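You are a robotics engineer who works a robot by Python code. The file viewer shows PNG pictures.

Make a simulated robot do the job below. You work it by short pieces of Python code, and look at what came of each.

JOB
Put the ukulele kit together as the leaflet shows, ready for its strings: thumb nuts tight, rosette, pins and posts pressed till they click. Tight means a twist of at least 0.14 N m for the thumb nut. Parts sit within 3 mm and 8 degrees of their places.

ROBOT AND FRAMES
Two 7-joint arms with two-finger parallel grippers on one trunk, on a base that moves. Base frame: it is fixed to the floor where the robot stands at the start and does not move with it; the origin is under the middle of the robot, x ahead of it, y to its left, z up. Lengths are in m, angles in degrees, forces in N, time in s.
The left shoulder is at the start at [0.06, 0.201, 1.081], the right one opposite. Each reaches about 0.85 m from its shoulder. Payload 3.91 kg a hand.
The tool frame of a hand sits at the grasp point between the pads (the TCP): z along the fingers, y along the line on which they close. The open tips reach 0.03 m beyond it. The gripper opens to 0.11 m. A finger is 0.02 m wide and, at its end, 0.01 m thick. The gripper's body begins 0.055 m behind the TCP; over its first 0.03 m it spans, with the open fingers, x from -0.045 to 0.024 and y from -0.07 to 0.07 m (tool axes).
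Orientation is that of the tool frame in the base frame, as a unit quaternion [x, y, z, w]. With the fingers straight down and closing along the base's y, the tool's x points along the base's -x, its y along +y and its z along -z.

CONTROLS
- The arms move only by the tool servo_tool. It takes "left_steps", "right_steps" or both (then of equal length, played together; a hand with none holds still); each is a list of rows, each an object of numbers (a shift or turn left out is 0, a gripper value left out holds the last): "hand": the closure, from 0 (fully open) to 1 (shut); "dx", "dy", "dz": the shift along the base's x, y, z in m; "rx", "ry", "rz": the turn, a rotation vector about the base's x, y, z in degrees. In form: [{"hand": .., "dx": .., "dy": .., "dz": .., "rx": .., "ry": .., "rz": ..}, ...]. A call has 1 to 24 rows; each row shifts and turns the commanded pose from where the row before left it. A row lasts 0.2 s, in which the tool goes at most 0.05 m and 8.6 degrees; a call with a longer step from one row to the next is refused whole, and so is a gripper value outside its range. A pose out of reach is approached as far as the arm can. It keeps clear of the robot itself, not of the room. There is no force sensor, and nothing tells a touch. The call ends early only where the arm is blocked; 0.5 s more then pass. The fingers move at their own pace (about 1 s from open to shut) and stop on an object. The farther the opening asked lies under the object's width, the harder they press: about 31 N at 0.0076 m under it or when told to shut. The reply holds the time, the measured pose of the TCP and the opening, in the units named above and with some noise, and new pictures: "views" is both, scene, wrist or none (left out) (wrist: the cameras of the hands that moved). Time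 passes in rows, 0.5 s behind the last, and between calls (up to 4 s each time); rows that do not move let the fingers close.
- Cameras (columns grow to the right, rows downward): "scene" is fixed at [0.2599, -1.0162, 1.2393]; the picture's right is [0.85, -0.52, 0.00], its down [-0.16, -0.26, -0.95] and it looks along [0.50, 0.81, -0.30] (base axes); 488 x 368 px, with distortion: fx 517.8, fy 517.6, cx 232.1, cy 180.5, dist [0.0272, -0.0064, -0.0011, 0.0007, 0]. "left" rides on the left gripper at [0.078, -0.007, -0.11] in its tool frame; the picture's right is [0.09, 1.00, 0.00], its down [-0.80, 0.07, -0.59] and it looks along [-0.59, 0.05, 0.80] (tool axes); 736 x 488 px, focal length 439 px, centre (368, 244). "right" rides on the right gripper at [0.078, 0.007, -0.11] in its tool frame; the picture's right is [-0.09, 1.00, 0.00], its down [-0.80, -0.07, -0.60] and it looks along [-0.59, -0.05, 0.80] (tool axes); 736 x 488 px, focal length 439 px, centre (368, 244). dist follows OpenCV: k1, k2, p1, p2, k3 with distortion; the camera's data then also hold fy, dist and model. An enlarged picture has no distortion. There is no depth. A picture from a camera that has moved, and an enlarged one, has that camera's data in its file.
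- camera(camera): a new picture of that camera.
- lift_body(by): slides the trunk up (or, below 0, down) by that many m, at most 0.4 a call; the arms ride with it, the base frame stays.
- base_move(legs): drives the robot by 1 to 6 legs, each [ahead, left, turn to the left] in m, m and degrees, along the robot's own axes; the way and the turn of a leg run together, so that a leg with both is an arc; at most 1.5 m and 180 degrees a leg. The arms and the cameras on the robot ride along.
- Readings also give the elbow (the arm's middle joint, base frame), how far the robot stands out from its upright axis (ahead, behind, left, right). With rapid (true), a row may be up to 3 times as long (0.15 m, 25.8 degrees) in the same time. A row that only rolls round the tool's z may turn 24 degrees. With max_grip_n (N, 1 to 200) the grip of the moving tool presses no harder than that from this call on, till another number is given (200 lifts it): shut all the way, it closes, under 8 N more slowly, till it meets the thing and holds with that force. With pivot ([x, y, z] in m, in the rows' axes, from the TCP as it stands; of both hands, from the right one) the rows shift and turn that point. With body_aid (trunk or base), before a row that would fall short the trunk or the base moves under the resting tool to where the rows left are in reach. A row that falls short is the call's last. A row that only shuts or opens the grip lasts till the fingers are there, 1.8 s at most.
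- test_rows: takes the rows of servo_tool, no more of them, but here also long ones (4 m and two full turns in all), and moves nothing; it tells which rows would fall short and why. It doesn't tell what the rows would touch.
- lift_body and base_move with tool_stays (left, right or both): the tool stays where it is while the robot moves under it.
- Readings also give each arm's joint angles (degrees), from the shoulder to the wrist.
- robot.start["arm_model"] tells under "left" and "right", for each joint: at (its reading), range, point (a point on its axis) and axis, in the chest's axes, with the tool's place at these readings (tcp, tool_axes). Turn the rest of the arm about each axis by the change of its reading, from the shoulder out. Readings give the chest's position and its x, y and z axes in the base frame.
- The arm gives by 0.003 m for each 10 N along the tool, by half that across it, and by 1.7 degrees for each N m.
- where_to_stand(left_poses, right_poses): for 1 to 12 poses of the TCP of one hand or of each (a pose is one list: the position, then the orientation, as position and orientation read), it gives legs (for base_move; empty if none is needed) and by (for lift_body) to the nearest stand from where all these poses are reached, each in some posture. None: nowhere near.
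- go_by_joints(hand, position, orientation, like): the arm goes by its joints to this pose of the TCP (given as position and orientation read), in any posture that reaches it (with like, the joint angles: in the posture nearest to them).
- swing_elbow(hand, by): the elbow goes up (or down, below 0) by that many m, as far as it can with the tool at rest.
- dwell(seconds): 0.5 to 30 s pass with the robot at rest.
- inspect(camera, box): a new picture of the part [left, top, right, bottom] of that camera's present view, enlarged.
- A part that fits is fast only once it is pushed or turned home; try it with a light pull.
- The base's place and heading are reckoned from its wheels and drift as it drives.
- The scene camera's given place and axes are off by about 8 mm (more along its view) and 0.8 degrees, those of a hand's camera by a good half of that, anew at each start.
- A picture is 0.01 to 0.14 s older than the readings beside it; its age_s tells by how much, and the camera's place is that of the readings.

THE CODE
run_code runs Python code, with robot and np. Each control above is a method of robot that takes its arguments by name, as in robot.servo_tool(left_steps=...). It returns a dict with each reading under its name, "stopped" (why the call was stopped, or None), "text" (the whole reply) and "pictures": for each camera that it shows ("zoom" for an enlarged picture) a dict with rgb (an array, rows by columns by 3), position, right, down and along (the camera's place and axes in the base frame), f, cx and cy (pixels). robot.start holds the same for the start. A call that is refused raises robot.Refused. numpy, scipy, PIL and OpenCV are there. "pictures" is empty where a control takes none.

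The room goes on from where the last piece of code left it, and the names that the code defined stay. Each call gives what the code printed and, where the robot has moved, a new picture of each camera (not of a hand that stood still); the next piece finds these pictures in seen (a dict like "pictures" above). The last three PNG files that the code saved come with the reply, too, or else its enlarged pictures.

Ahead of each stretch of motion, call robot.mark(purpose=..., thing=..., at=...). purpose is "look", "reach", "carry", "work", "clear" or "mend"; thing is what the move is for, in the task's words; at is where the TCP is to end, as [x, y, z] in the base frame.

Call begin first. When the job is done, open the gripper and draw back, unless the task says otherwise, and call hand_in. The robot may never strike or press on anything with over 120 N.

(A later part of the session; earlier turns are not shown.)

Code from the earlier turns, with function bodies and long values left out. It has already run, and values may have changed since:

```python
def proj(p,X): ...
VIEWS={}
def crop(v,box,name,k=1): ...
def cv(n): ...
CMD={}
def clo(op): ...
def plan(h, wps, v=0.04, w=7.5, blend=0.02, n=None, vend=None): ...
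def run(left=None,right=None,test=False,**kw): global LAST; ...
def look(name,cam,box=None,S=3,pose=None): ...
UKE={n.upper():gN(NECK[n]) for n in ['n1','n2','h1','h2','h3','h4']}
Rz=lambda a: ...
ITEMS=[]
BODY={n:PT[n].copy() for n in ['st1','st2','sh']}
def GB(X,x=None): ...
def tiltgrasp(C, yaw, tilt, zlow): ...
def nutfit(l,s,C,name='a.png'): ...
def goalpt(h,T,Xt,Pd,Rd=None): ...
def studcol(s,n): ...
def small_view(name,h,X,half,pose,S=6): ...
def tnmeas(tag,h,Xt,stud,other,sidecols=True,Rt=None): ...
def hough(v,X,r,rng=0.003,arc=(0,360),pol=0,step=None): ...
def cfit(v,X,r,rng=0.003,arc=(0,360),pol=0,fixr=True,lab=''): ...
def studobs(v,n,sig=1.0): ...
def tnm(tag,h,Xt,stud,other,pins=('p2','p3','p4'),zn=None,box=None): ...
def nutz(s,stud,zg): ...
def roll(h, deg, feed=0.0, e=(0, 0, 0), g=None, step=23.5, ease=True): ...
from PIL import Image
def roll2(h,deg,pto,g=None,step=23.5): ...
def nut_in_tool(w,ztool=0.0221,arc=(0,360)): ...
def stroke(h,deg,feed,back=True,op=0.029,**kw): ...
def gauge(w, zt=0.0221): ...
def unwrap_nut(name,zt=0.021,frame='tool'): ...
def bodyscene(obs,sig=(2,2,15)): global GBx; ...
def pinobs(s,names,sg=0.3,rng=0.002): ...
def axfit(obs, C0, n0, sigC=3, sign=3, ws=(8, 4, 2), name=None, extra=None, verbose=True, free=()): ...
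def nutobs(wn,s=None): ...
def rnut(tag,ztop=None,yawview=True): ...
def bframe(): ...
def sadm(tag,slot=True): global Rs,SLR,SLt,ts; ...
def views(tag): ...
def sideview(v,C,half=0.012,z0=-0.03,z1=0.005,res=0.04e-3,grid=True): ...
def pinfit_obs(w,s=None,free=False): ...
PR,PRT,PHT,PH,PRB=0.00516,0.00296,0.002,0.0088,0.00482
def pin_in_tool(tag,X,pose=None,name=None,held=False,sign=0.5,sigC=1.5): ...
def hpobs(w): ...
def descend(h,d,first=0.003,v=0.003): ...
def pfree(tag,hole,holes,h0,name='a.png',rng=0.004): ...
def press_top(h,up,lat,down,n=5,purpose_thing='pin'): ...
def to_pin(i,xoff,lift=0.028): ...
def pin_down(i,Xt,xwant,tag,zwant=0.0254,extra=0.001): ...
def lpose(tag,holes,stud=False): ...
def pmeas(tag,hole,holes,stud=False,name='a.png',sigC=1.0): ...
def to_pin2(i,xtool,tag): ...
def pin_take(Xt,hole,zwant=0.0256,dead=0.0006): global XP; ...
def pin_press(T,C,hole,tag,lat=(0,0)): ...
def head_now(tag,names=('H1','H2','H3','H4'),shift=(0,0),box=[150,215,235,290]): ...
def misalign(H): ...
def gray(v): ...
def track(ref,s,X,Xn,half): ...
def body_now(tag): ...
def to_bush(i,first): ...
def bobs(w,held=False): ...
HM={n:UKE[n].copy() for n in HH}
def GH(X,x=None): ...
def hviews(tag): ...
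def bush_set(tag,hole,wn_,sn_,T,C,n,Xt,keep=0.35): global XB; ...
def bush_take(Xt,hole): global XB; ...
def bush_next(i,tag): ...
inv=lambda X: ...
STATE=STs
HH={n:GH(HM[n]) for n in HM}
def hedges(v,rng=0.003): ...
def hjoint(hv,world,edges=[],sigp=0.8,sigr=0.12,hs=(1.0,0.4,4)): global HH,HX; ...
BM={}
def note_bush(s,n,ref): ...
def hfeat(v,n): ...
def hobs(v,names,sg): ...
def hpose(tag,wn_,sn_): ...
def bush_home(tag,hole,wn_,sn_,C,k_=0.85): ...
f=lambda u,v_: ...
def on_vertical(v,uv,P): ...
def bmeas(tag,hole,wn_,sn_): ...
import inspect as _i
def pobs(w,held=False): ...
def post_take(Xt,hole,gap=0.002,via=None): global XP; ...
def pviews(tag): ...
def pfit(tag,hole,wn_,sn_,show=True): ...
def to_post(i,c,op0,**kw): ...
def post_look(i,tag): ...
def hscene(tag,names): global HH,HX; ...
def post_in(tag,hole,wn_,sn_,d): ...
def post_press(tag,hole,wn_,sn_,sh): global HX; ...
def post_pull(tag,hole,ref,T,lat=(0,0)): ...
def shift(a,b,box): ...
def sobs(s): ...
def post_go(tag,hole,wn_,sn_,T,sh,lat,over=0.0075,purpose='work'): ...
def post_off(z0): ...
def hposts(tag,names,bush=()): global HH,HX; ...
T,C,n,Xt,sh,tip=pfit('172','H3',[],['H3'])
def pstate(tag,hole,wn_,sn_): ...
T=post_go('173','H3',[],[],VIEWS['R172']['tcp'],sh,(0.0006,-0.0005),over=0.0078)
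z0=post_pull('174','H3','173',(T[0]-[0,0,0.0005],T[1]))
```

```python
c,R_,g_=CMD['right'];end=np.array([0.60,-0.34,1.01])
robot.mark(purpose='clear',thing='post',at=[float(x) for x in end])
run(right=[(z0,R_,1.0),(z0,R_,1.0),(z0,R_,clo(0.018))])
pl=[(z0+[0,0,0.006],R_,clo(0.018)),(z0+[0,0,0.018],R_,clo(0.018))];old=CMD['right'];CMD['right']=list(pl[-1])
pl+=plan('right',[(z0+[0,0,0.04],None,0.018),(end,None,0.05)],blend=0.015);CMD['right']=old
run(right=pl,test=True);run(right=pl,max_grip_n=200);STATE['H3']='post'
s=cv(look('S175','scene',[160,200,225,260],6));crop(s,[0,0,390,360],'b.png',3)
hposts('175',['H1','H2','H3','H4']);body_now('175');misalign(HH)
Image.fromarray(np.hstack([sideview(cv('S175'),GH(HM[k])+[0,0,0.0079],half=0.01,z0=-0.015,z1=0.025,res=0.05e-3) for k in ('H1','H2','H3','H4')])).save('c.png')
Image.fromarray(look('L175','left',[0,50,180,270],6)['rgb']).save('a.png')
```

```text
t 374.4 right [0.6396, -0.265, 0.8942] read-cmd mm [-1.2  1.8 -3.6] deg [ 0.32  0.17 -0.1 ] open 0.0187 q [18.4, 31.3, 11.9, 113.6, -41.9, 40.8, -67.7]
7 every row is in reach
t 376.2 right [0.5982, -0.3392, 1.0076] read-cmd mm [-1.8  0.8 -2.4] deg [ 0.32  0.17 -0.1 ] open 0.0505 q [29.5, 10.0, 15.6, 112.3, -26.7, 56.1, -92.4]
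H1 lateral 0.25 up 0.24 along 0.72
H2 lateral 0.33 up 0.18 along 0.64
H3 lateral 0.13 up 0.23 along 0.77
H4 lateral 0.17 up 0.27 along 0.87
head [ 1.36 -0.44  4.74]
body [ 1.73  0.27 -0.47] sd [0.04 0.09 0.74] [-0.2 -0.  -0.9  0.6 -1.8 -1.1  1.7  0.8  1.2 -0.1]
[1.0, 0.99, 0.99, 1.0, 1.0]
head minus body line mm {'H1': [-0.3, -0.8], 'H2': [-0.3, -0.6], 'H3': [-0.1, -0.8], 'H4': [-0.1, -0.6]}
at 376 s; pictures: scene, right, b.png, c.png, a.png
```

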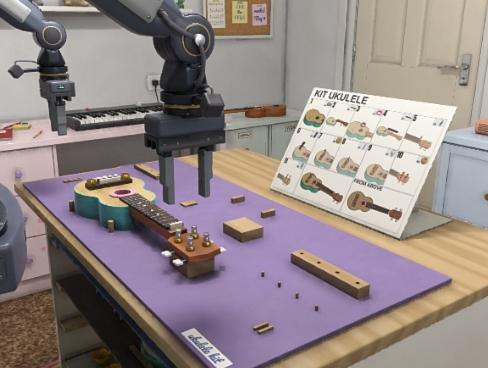

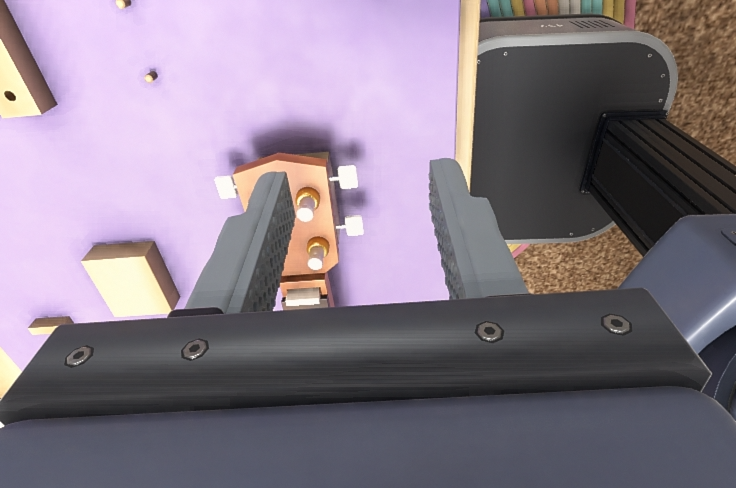

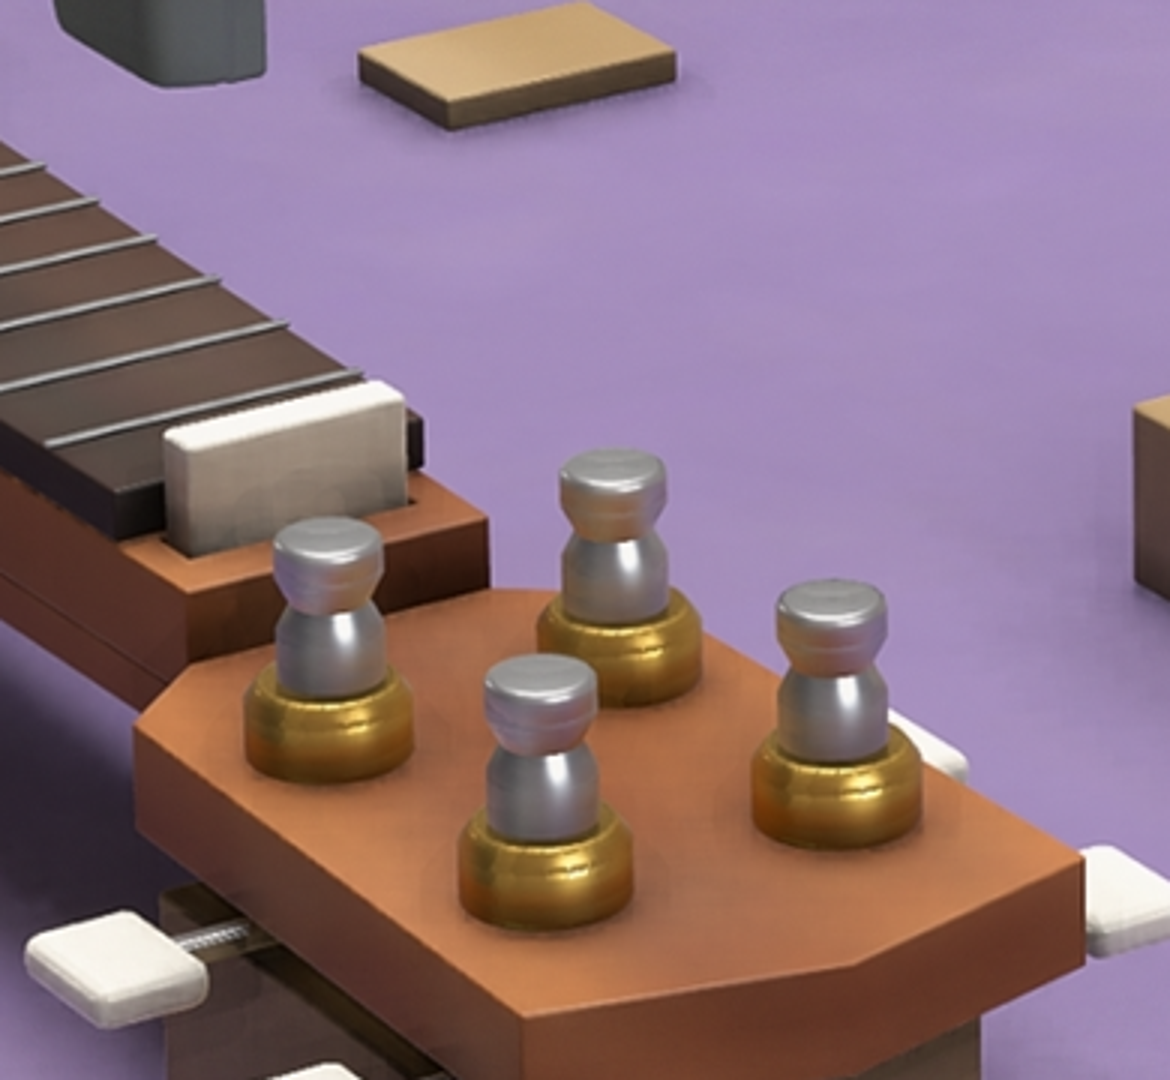

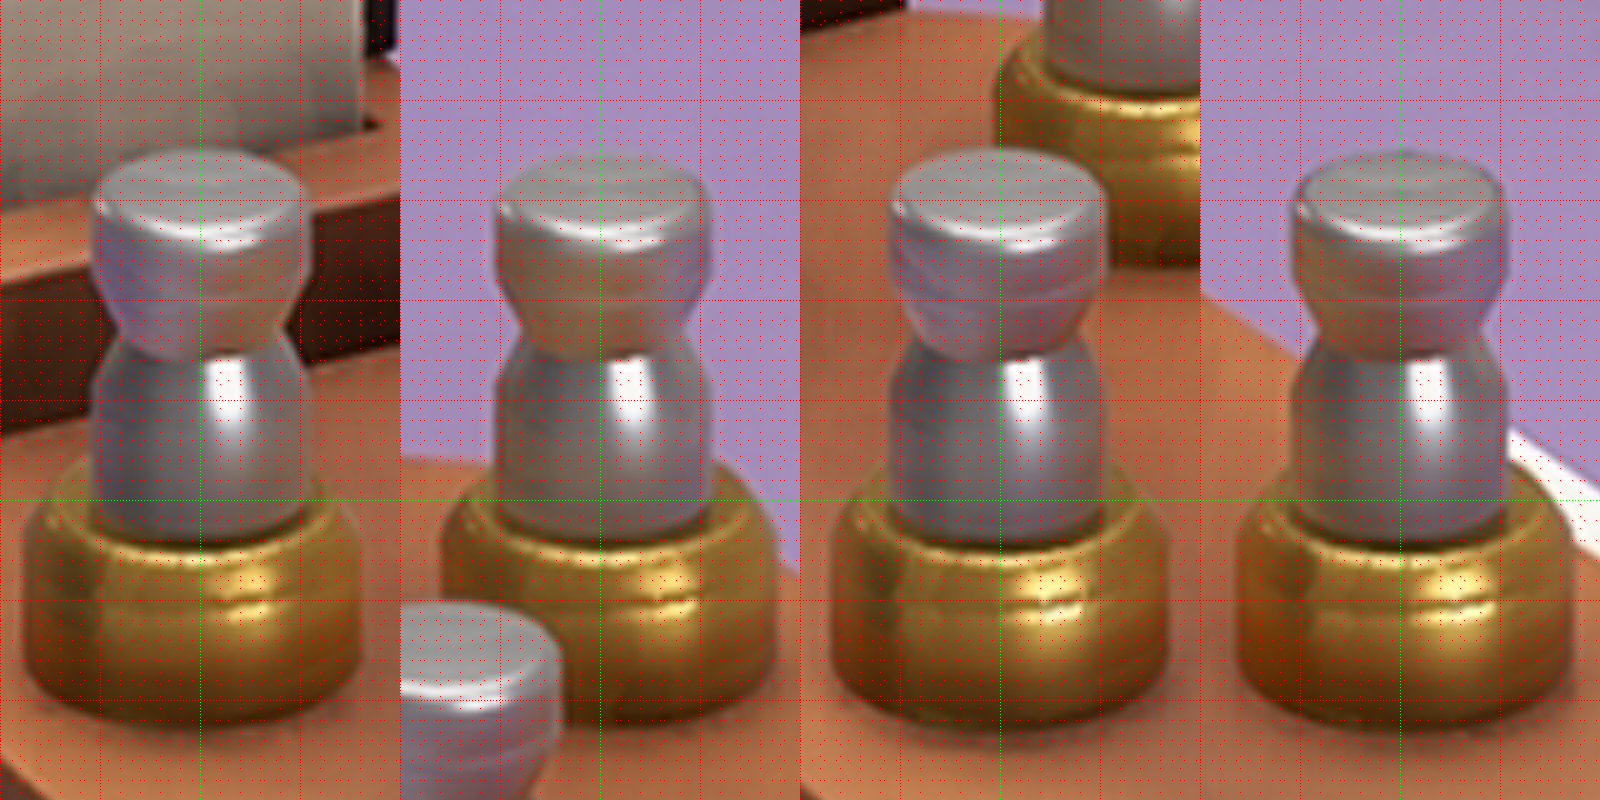

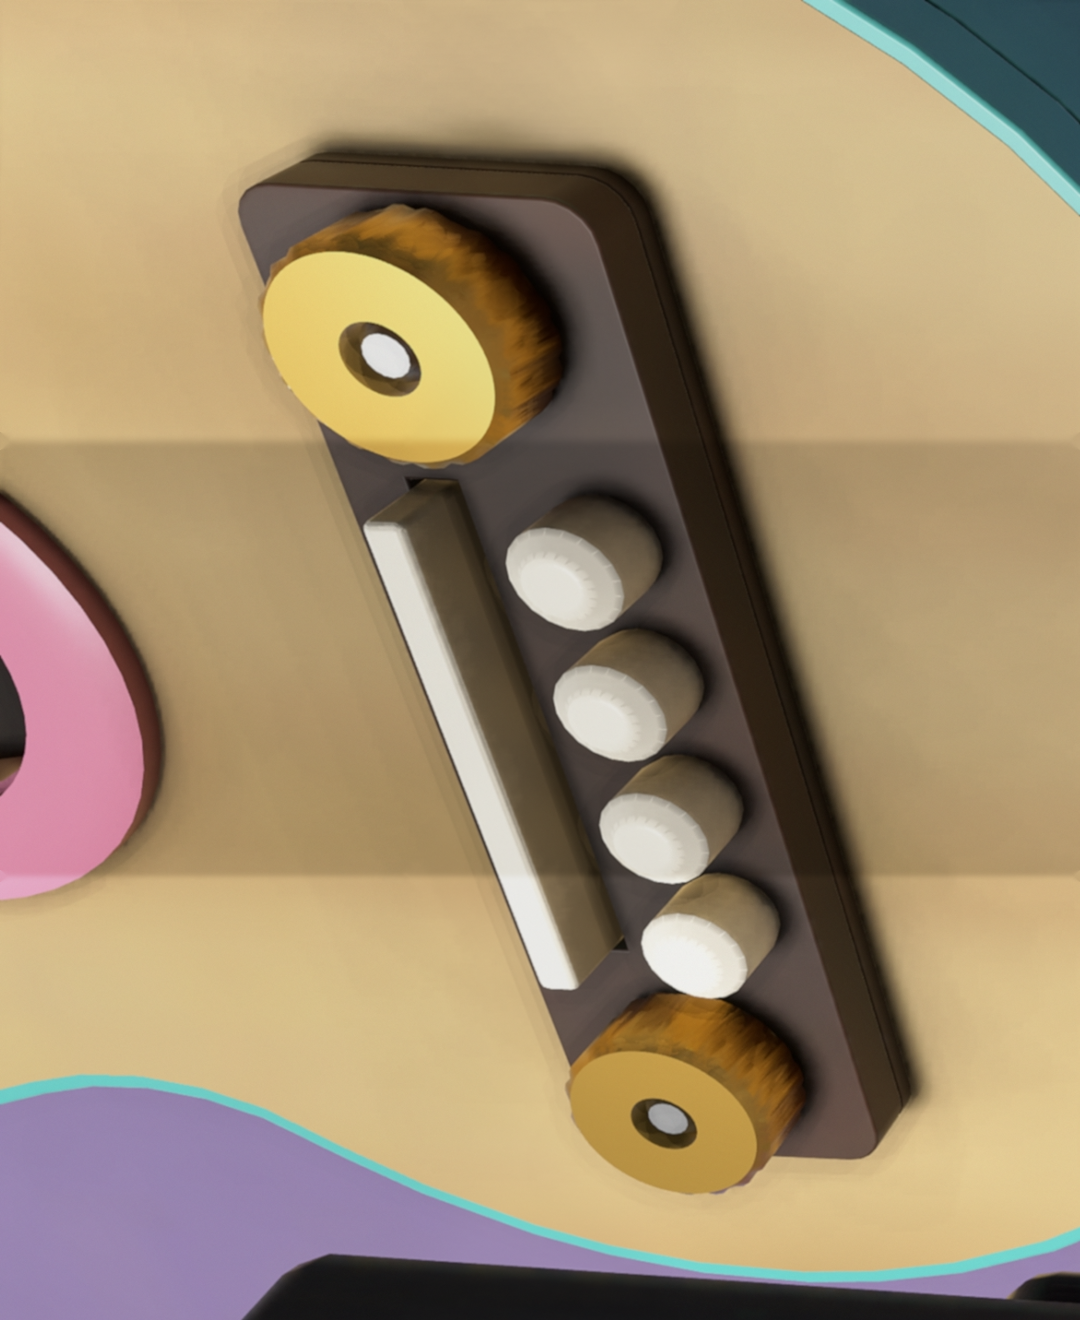

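```python
Image.fromarray(look('S176a','scene',[55,150,240,290],6)['rgb']).save('a.png')
Image.fromarray(look('S176l','scene',[265,85,480,245],6)['rgb']).save('b.png')
s=cv(look('S176p','scene',[78,160,140,203],6));crop(s,[0,0,372,258],'c.png',4)
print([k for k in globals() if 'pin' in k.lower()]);print({k:np.round(v,4).tolist() for k,v in UKE.items()});print(BODY if not isinstance(BODY,dict) else {k:np.round(v,4).tolist() for k,v in BODY.items()})
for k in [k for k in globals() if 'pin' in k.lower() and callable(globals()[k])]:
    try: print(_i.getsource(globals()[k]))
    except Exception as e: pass
```

```text
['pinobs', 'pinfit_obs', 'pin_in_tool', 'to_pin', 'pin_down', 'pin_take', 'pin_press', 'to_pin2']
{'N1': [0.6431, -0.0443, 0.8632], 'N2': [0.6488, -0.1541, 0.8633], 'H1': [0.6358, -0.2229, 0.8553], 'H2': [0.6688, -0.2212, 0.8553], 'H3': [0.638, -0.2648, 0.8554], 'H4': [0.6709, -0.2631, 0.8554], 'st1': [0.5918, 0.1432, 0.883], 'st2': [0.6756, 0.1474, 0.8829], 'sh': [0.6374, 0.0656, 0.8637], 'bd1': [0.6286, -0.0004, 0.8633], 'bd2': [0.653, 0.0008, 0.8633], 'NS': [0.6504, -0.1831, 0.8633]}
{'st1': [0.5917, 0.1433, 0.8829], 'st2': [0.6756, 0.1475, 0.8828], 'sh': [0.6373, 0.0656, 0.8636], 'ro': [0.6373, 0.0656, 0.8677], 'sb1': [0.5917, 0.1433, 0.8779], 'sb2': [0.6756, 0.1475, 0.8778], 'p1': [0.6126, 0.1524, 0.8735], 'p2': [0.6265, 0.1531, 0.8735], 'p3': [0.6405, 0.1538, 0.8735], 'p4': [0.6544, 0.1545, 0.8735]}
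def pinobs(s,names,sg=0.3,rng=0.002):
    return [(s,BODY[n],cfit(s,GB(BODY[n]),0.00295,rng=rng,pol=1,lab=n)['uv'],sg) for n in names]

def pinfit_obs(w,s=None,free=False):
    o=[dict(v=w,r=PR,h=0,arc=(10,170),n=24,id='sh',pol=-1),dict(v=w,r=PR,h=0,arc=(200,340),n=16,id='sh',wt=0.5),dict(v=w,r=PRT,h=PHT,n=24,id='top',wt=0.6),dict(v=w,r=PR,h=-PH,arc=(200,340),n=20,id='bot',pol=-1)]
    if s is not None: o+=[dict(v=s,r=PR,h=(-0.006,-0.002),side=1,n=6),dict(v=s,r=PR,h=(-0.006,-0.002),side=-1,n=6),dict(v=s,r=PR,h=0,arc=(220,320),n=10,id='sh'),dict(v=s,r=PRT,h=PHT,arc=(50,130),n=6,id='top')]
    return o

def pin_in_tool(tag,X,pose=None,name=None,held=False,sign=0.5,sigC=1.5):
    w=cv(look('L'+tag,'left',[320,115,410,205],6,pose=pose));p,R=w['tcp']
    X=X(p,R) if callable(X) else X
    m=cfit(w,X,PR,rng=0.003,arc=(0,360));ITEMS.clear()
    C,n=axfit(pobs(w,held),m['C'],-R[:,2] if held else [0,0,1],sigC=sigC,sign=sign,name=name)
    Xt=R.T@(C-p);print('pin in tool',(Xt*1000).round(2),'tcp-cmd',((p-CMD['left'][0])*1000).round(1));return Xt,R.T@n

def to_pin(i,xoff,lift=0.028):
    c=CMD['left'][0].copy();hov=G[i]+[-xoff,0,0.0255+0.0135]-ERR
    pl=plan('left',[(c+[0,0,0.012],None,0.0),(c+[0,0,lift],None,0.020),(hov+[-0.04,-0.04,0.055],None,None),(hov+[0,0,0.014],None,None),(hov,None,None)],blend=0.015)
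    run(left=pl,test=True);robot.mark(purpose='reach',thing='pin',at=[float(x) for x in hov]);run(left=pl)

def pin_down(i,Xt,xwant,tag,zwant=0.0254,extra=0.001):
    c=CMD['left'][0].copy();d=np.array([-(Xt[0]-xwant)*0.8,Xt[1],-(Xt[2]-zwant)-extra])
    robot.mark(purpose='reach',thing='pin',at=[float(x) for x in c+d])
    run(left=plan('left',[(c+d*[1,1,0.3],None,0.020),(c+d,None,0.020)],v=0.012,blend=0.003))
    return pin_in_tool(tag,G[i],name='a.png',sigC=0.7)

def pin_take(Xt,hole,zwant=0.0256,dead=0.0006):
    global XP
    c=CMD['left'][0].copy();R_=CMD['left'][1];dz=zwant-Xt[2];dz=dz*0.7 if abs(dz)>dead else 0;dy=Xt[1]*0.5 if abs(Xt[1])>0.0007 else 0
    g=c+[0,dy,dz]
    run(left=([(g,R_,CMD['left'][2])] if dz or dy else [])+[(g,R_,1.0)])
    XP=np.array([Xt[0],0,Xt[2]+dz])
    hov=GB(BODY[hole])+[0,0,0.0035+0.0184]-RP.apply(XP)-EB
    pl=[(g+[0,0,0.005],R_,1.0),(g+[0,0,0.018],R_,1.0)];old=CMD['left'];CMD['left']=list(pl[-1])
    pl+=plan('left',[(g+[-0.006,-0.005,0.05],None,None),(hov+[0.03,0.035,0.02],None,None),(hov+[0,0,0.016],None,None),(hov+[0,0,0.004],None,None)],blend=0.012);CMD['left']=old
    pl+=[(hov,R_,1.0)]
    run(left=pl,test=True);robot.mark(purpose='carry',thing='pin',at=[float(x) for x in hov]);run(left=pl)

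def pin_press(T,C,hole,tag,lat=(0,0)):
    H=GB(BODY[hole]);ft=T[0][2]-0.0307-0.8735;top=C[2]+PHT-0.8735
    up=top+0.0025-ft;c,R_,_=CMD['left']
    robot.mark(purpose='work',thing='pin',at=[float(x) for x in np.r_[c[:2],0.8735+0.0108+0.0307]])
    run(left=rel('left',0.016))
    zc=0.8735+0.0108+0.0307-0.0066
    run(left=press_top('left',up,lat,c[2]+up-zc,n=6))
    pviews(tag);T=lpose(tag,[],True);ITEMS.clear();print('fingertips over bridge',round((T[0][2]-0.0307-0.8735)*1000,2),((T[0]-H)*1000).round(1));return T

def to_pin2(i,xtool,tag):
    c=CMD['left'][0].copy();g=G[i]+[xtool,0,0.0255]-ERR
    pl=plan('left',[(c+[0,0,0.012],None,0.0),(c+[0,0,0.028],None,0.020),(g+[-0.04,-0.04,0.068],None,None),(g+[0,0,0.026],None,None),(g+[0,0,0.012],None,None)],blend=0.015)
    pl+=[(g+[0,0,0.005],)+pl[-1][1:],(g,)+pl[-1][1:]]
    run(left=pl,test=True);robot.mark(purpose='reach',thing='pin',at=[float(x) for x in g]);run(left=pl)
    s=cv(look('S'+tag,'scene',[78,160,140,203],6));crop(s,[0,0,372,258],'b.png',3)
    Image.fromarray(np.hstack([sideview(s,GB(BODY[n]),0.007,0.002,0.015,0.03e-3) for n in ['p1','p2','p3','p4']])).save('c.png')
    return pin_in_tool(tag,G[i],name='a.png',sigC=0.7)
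at 376 s; pictures: a.png, b.png, c.png
```

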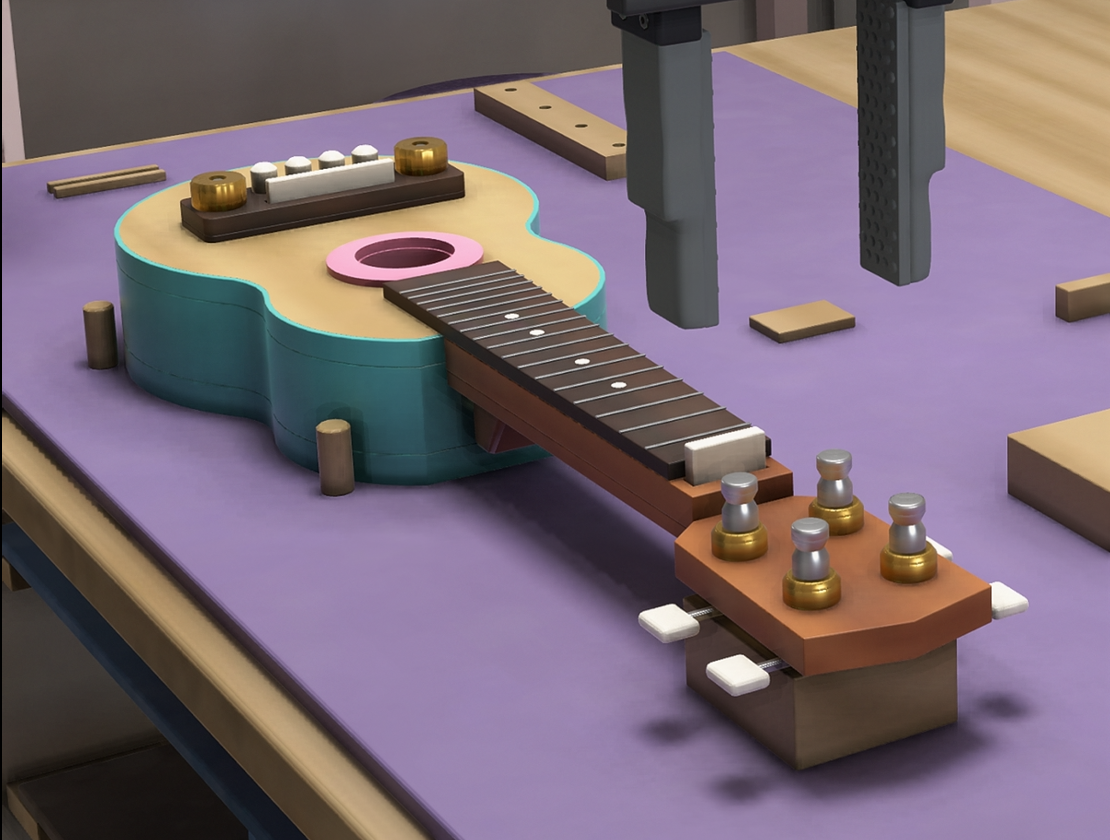

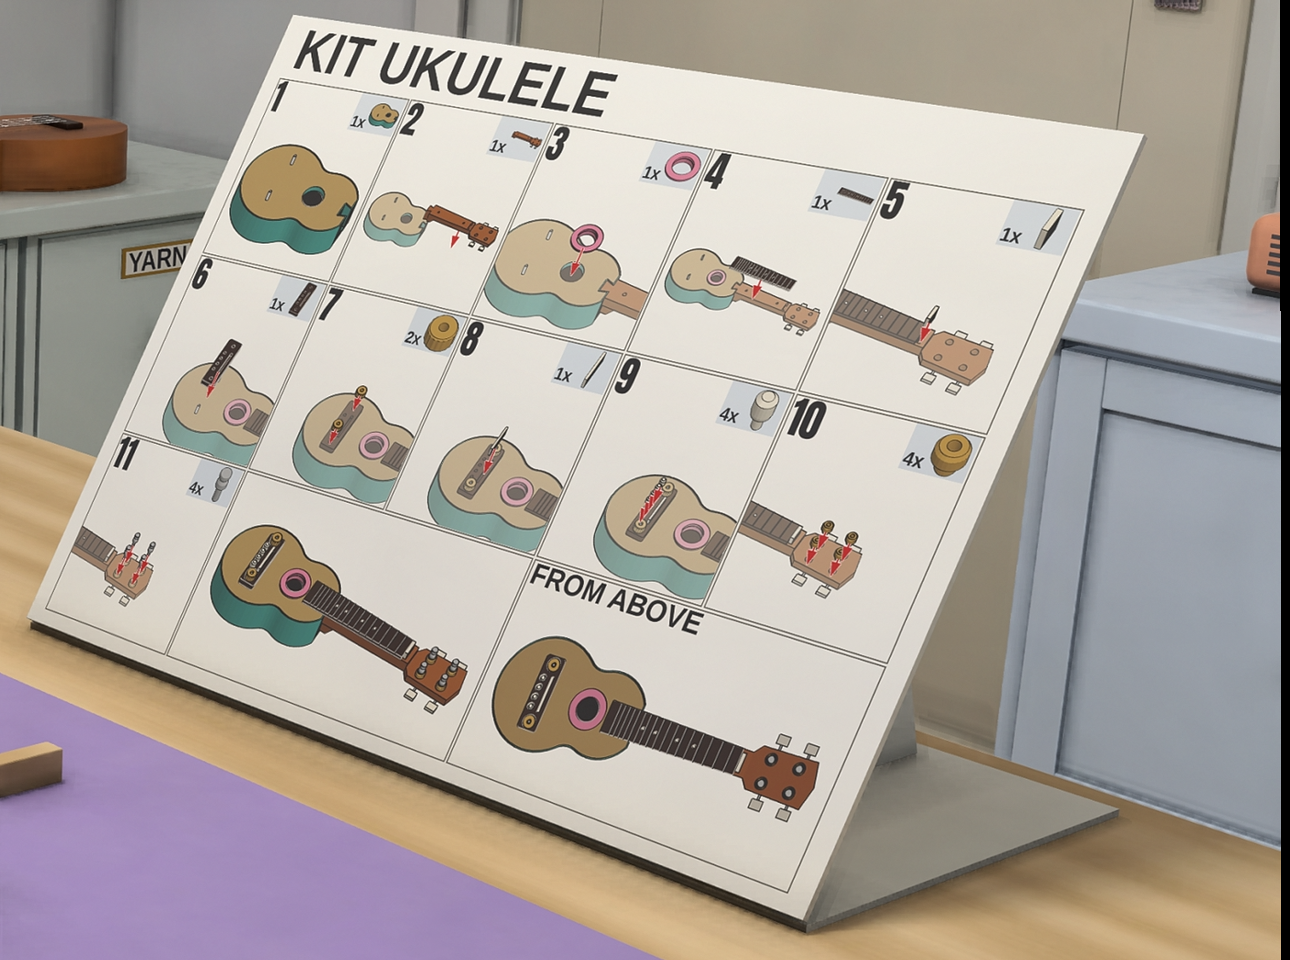

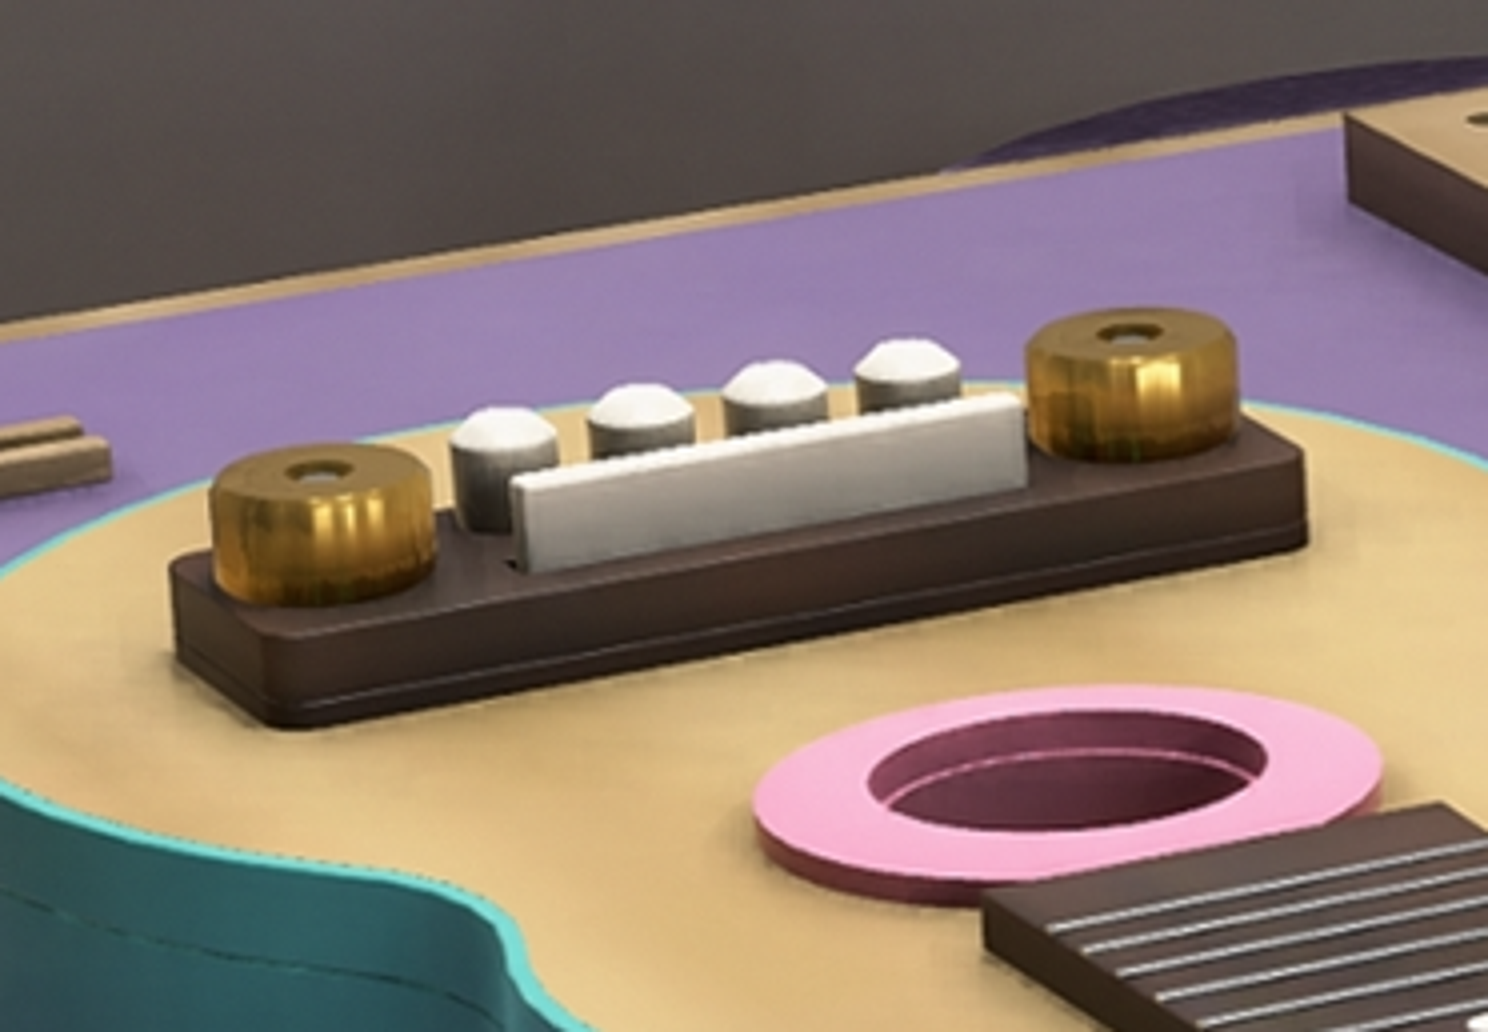

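```python
s=cv('S176p');print(PR,PHT,PRT)
Image.fromarray(np.hstack([sideview(s,GB(BODY[n]),0.007,-0.004,0.015,0.035e-3) for n in ['p1','p2','p3','p4']])).save('a.png')
Image.fromarray(np.hstack([sideview(s,GB(np.r_[BODY[n][:2],0.8735]),0.014,-0.008,0.018,0.04e-3) for n in ['st1','st2']])).save('b.png')
```

```text
0.00516 0.002 0.00296
at 376 s; pictures: a.png, b.png
```

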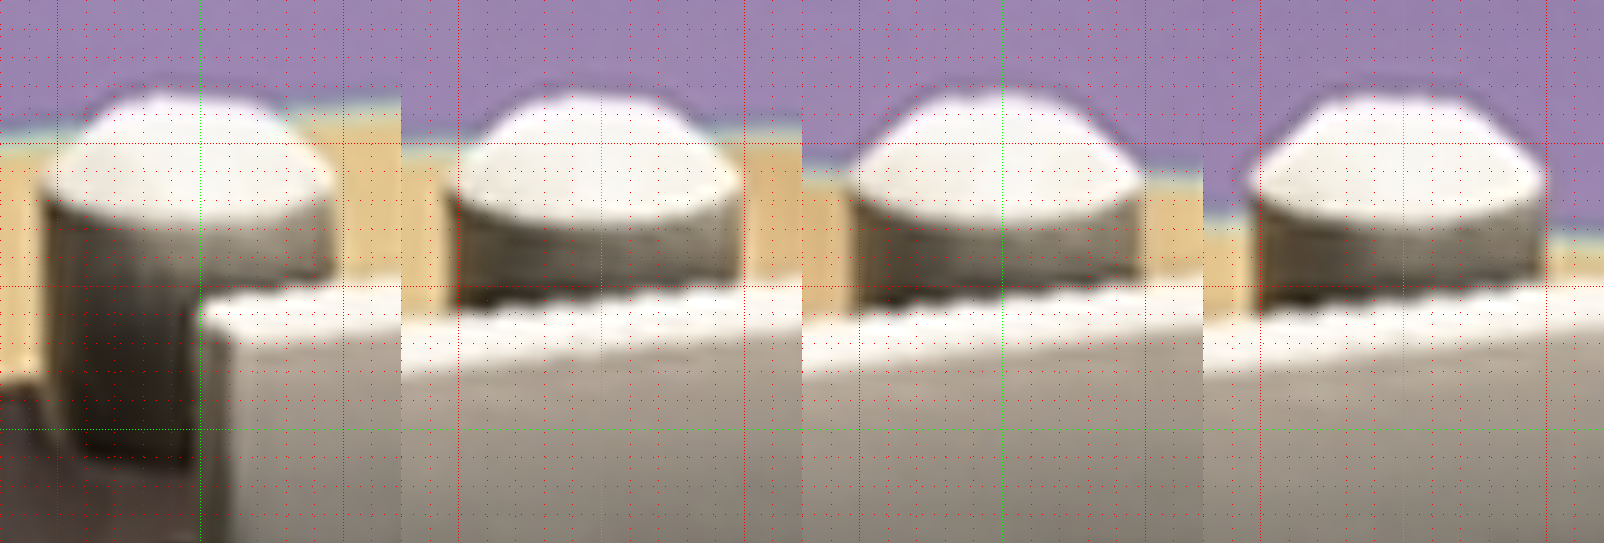

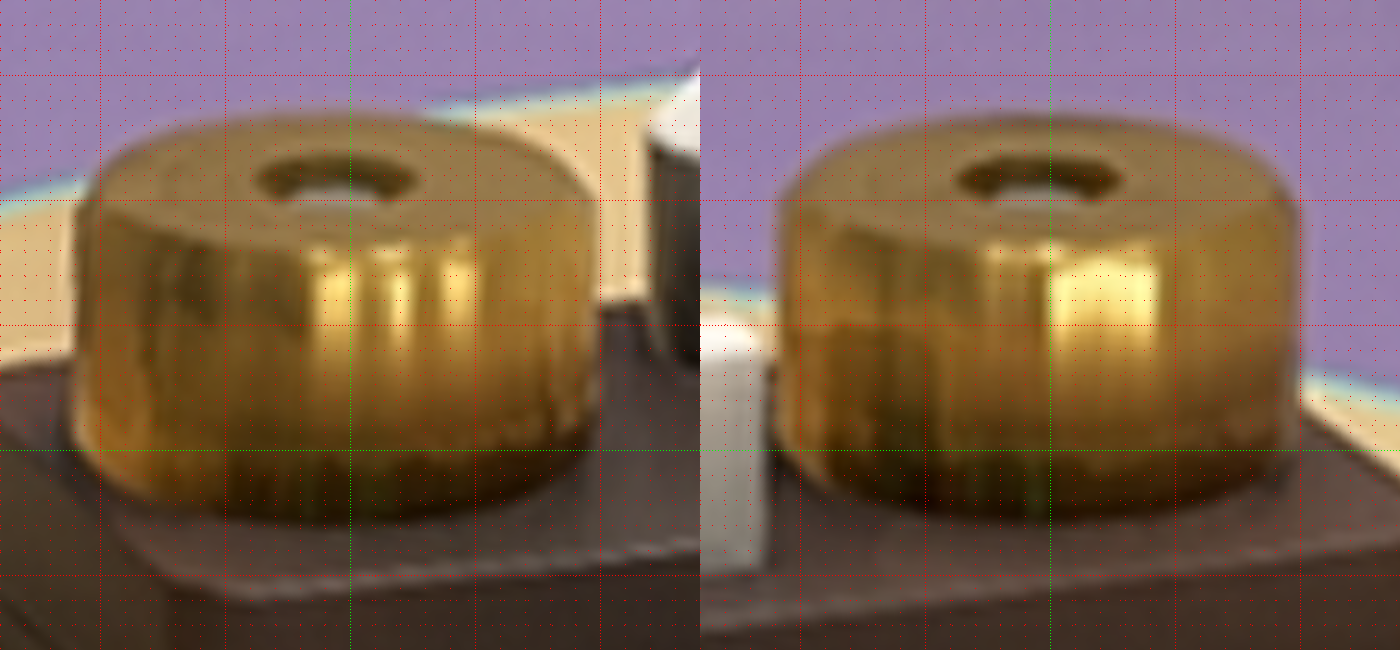

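Request:
hand_in()

```text
Handed in.
```

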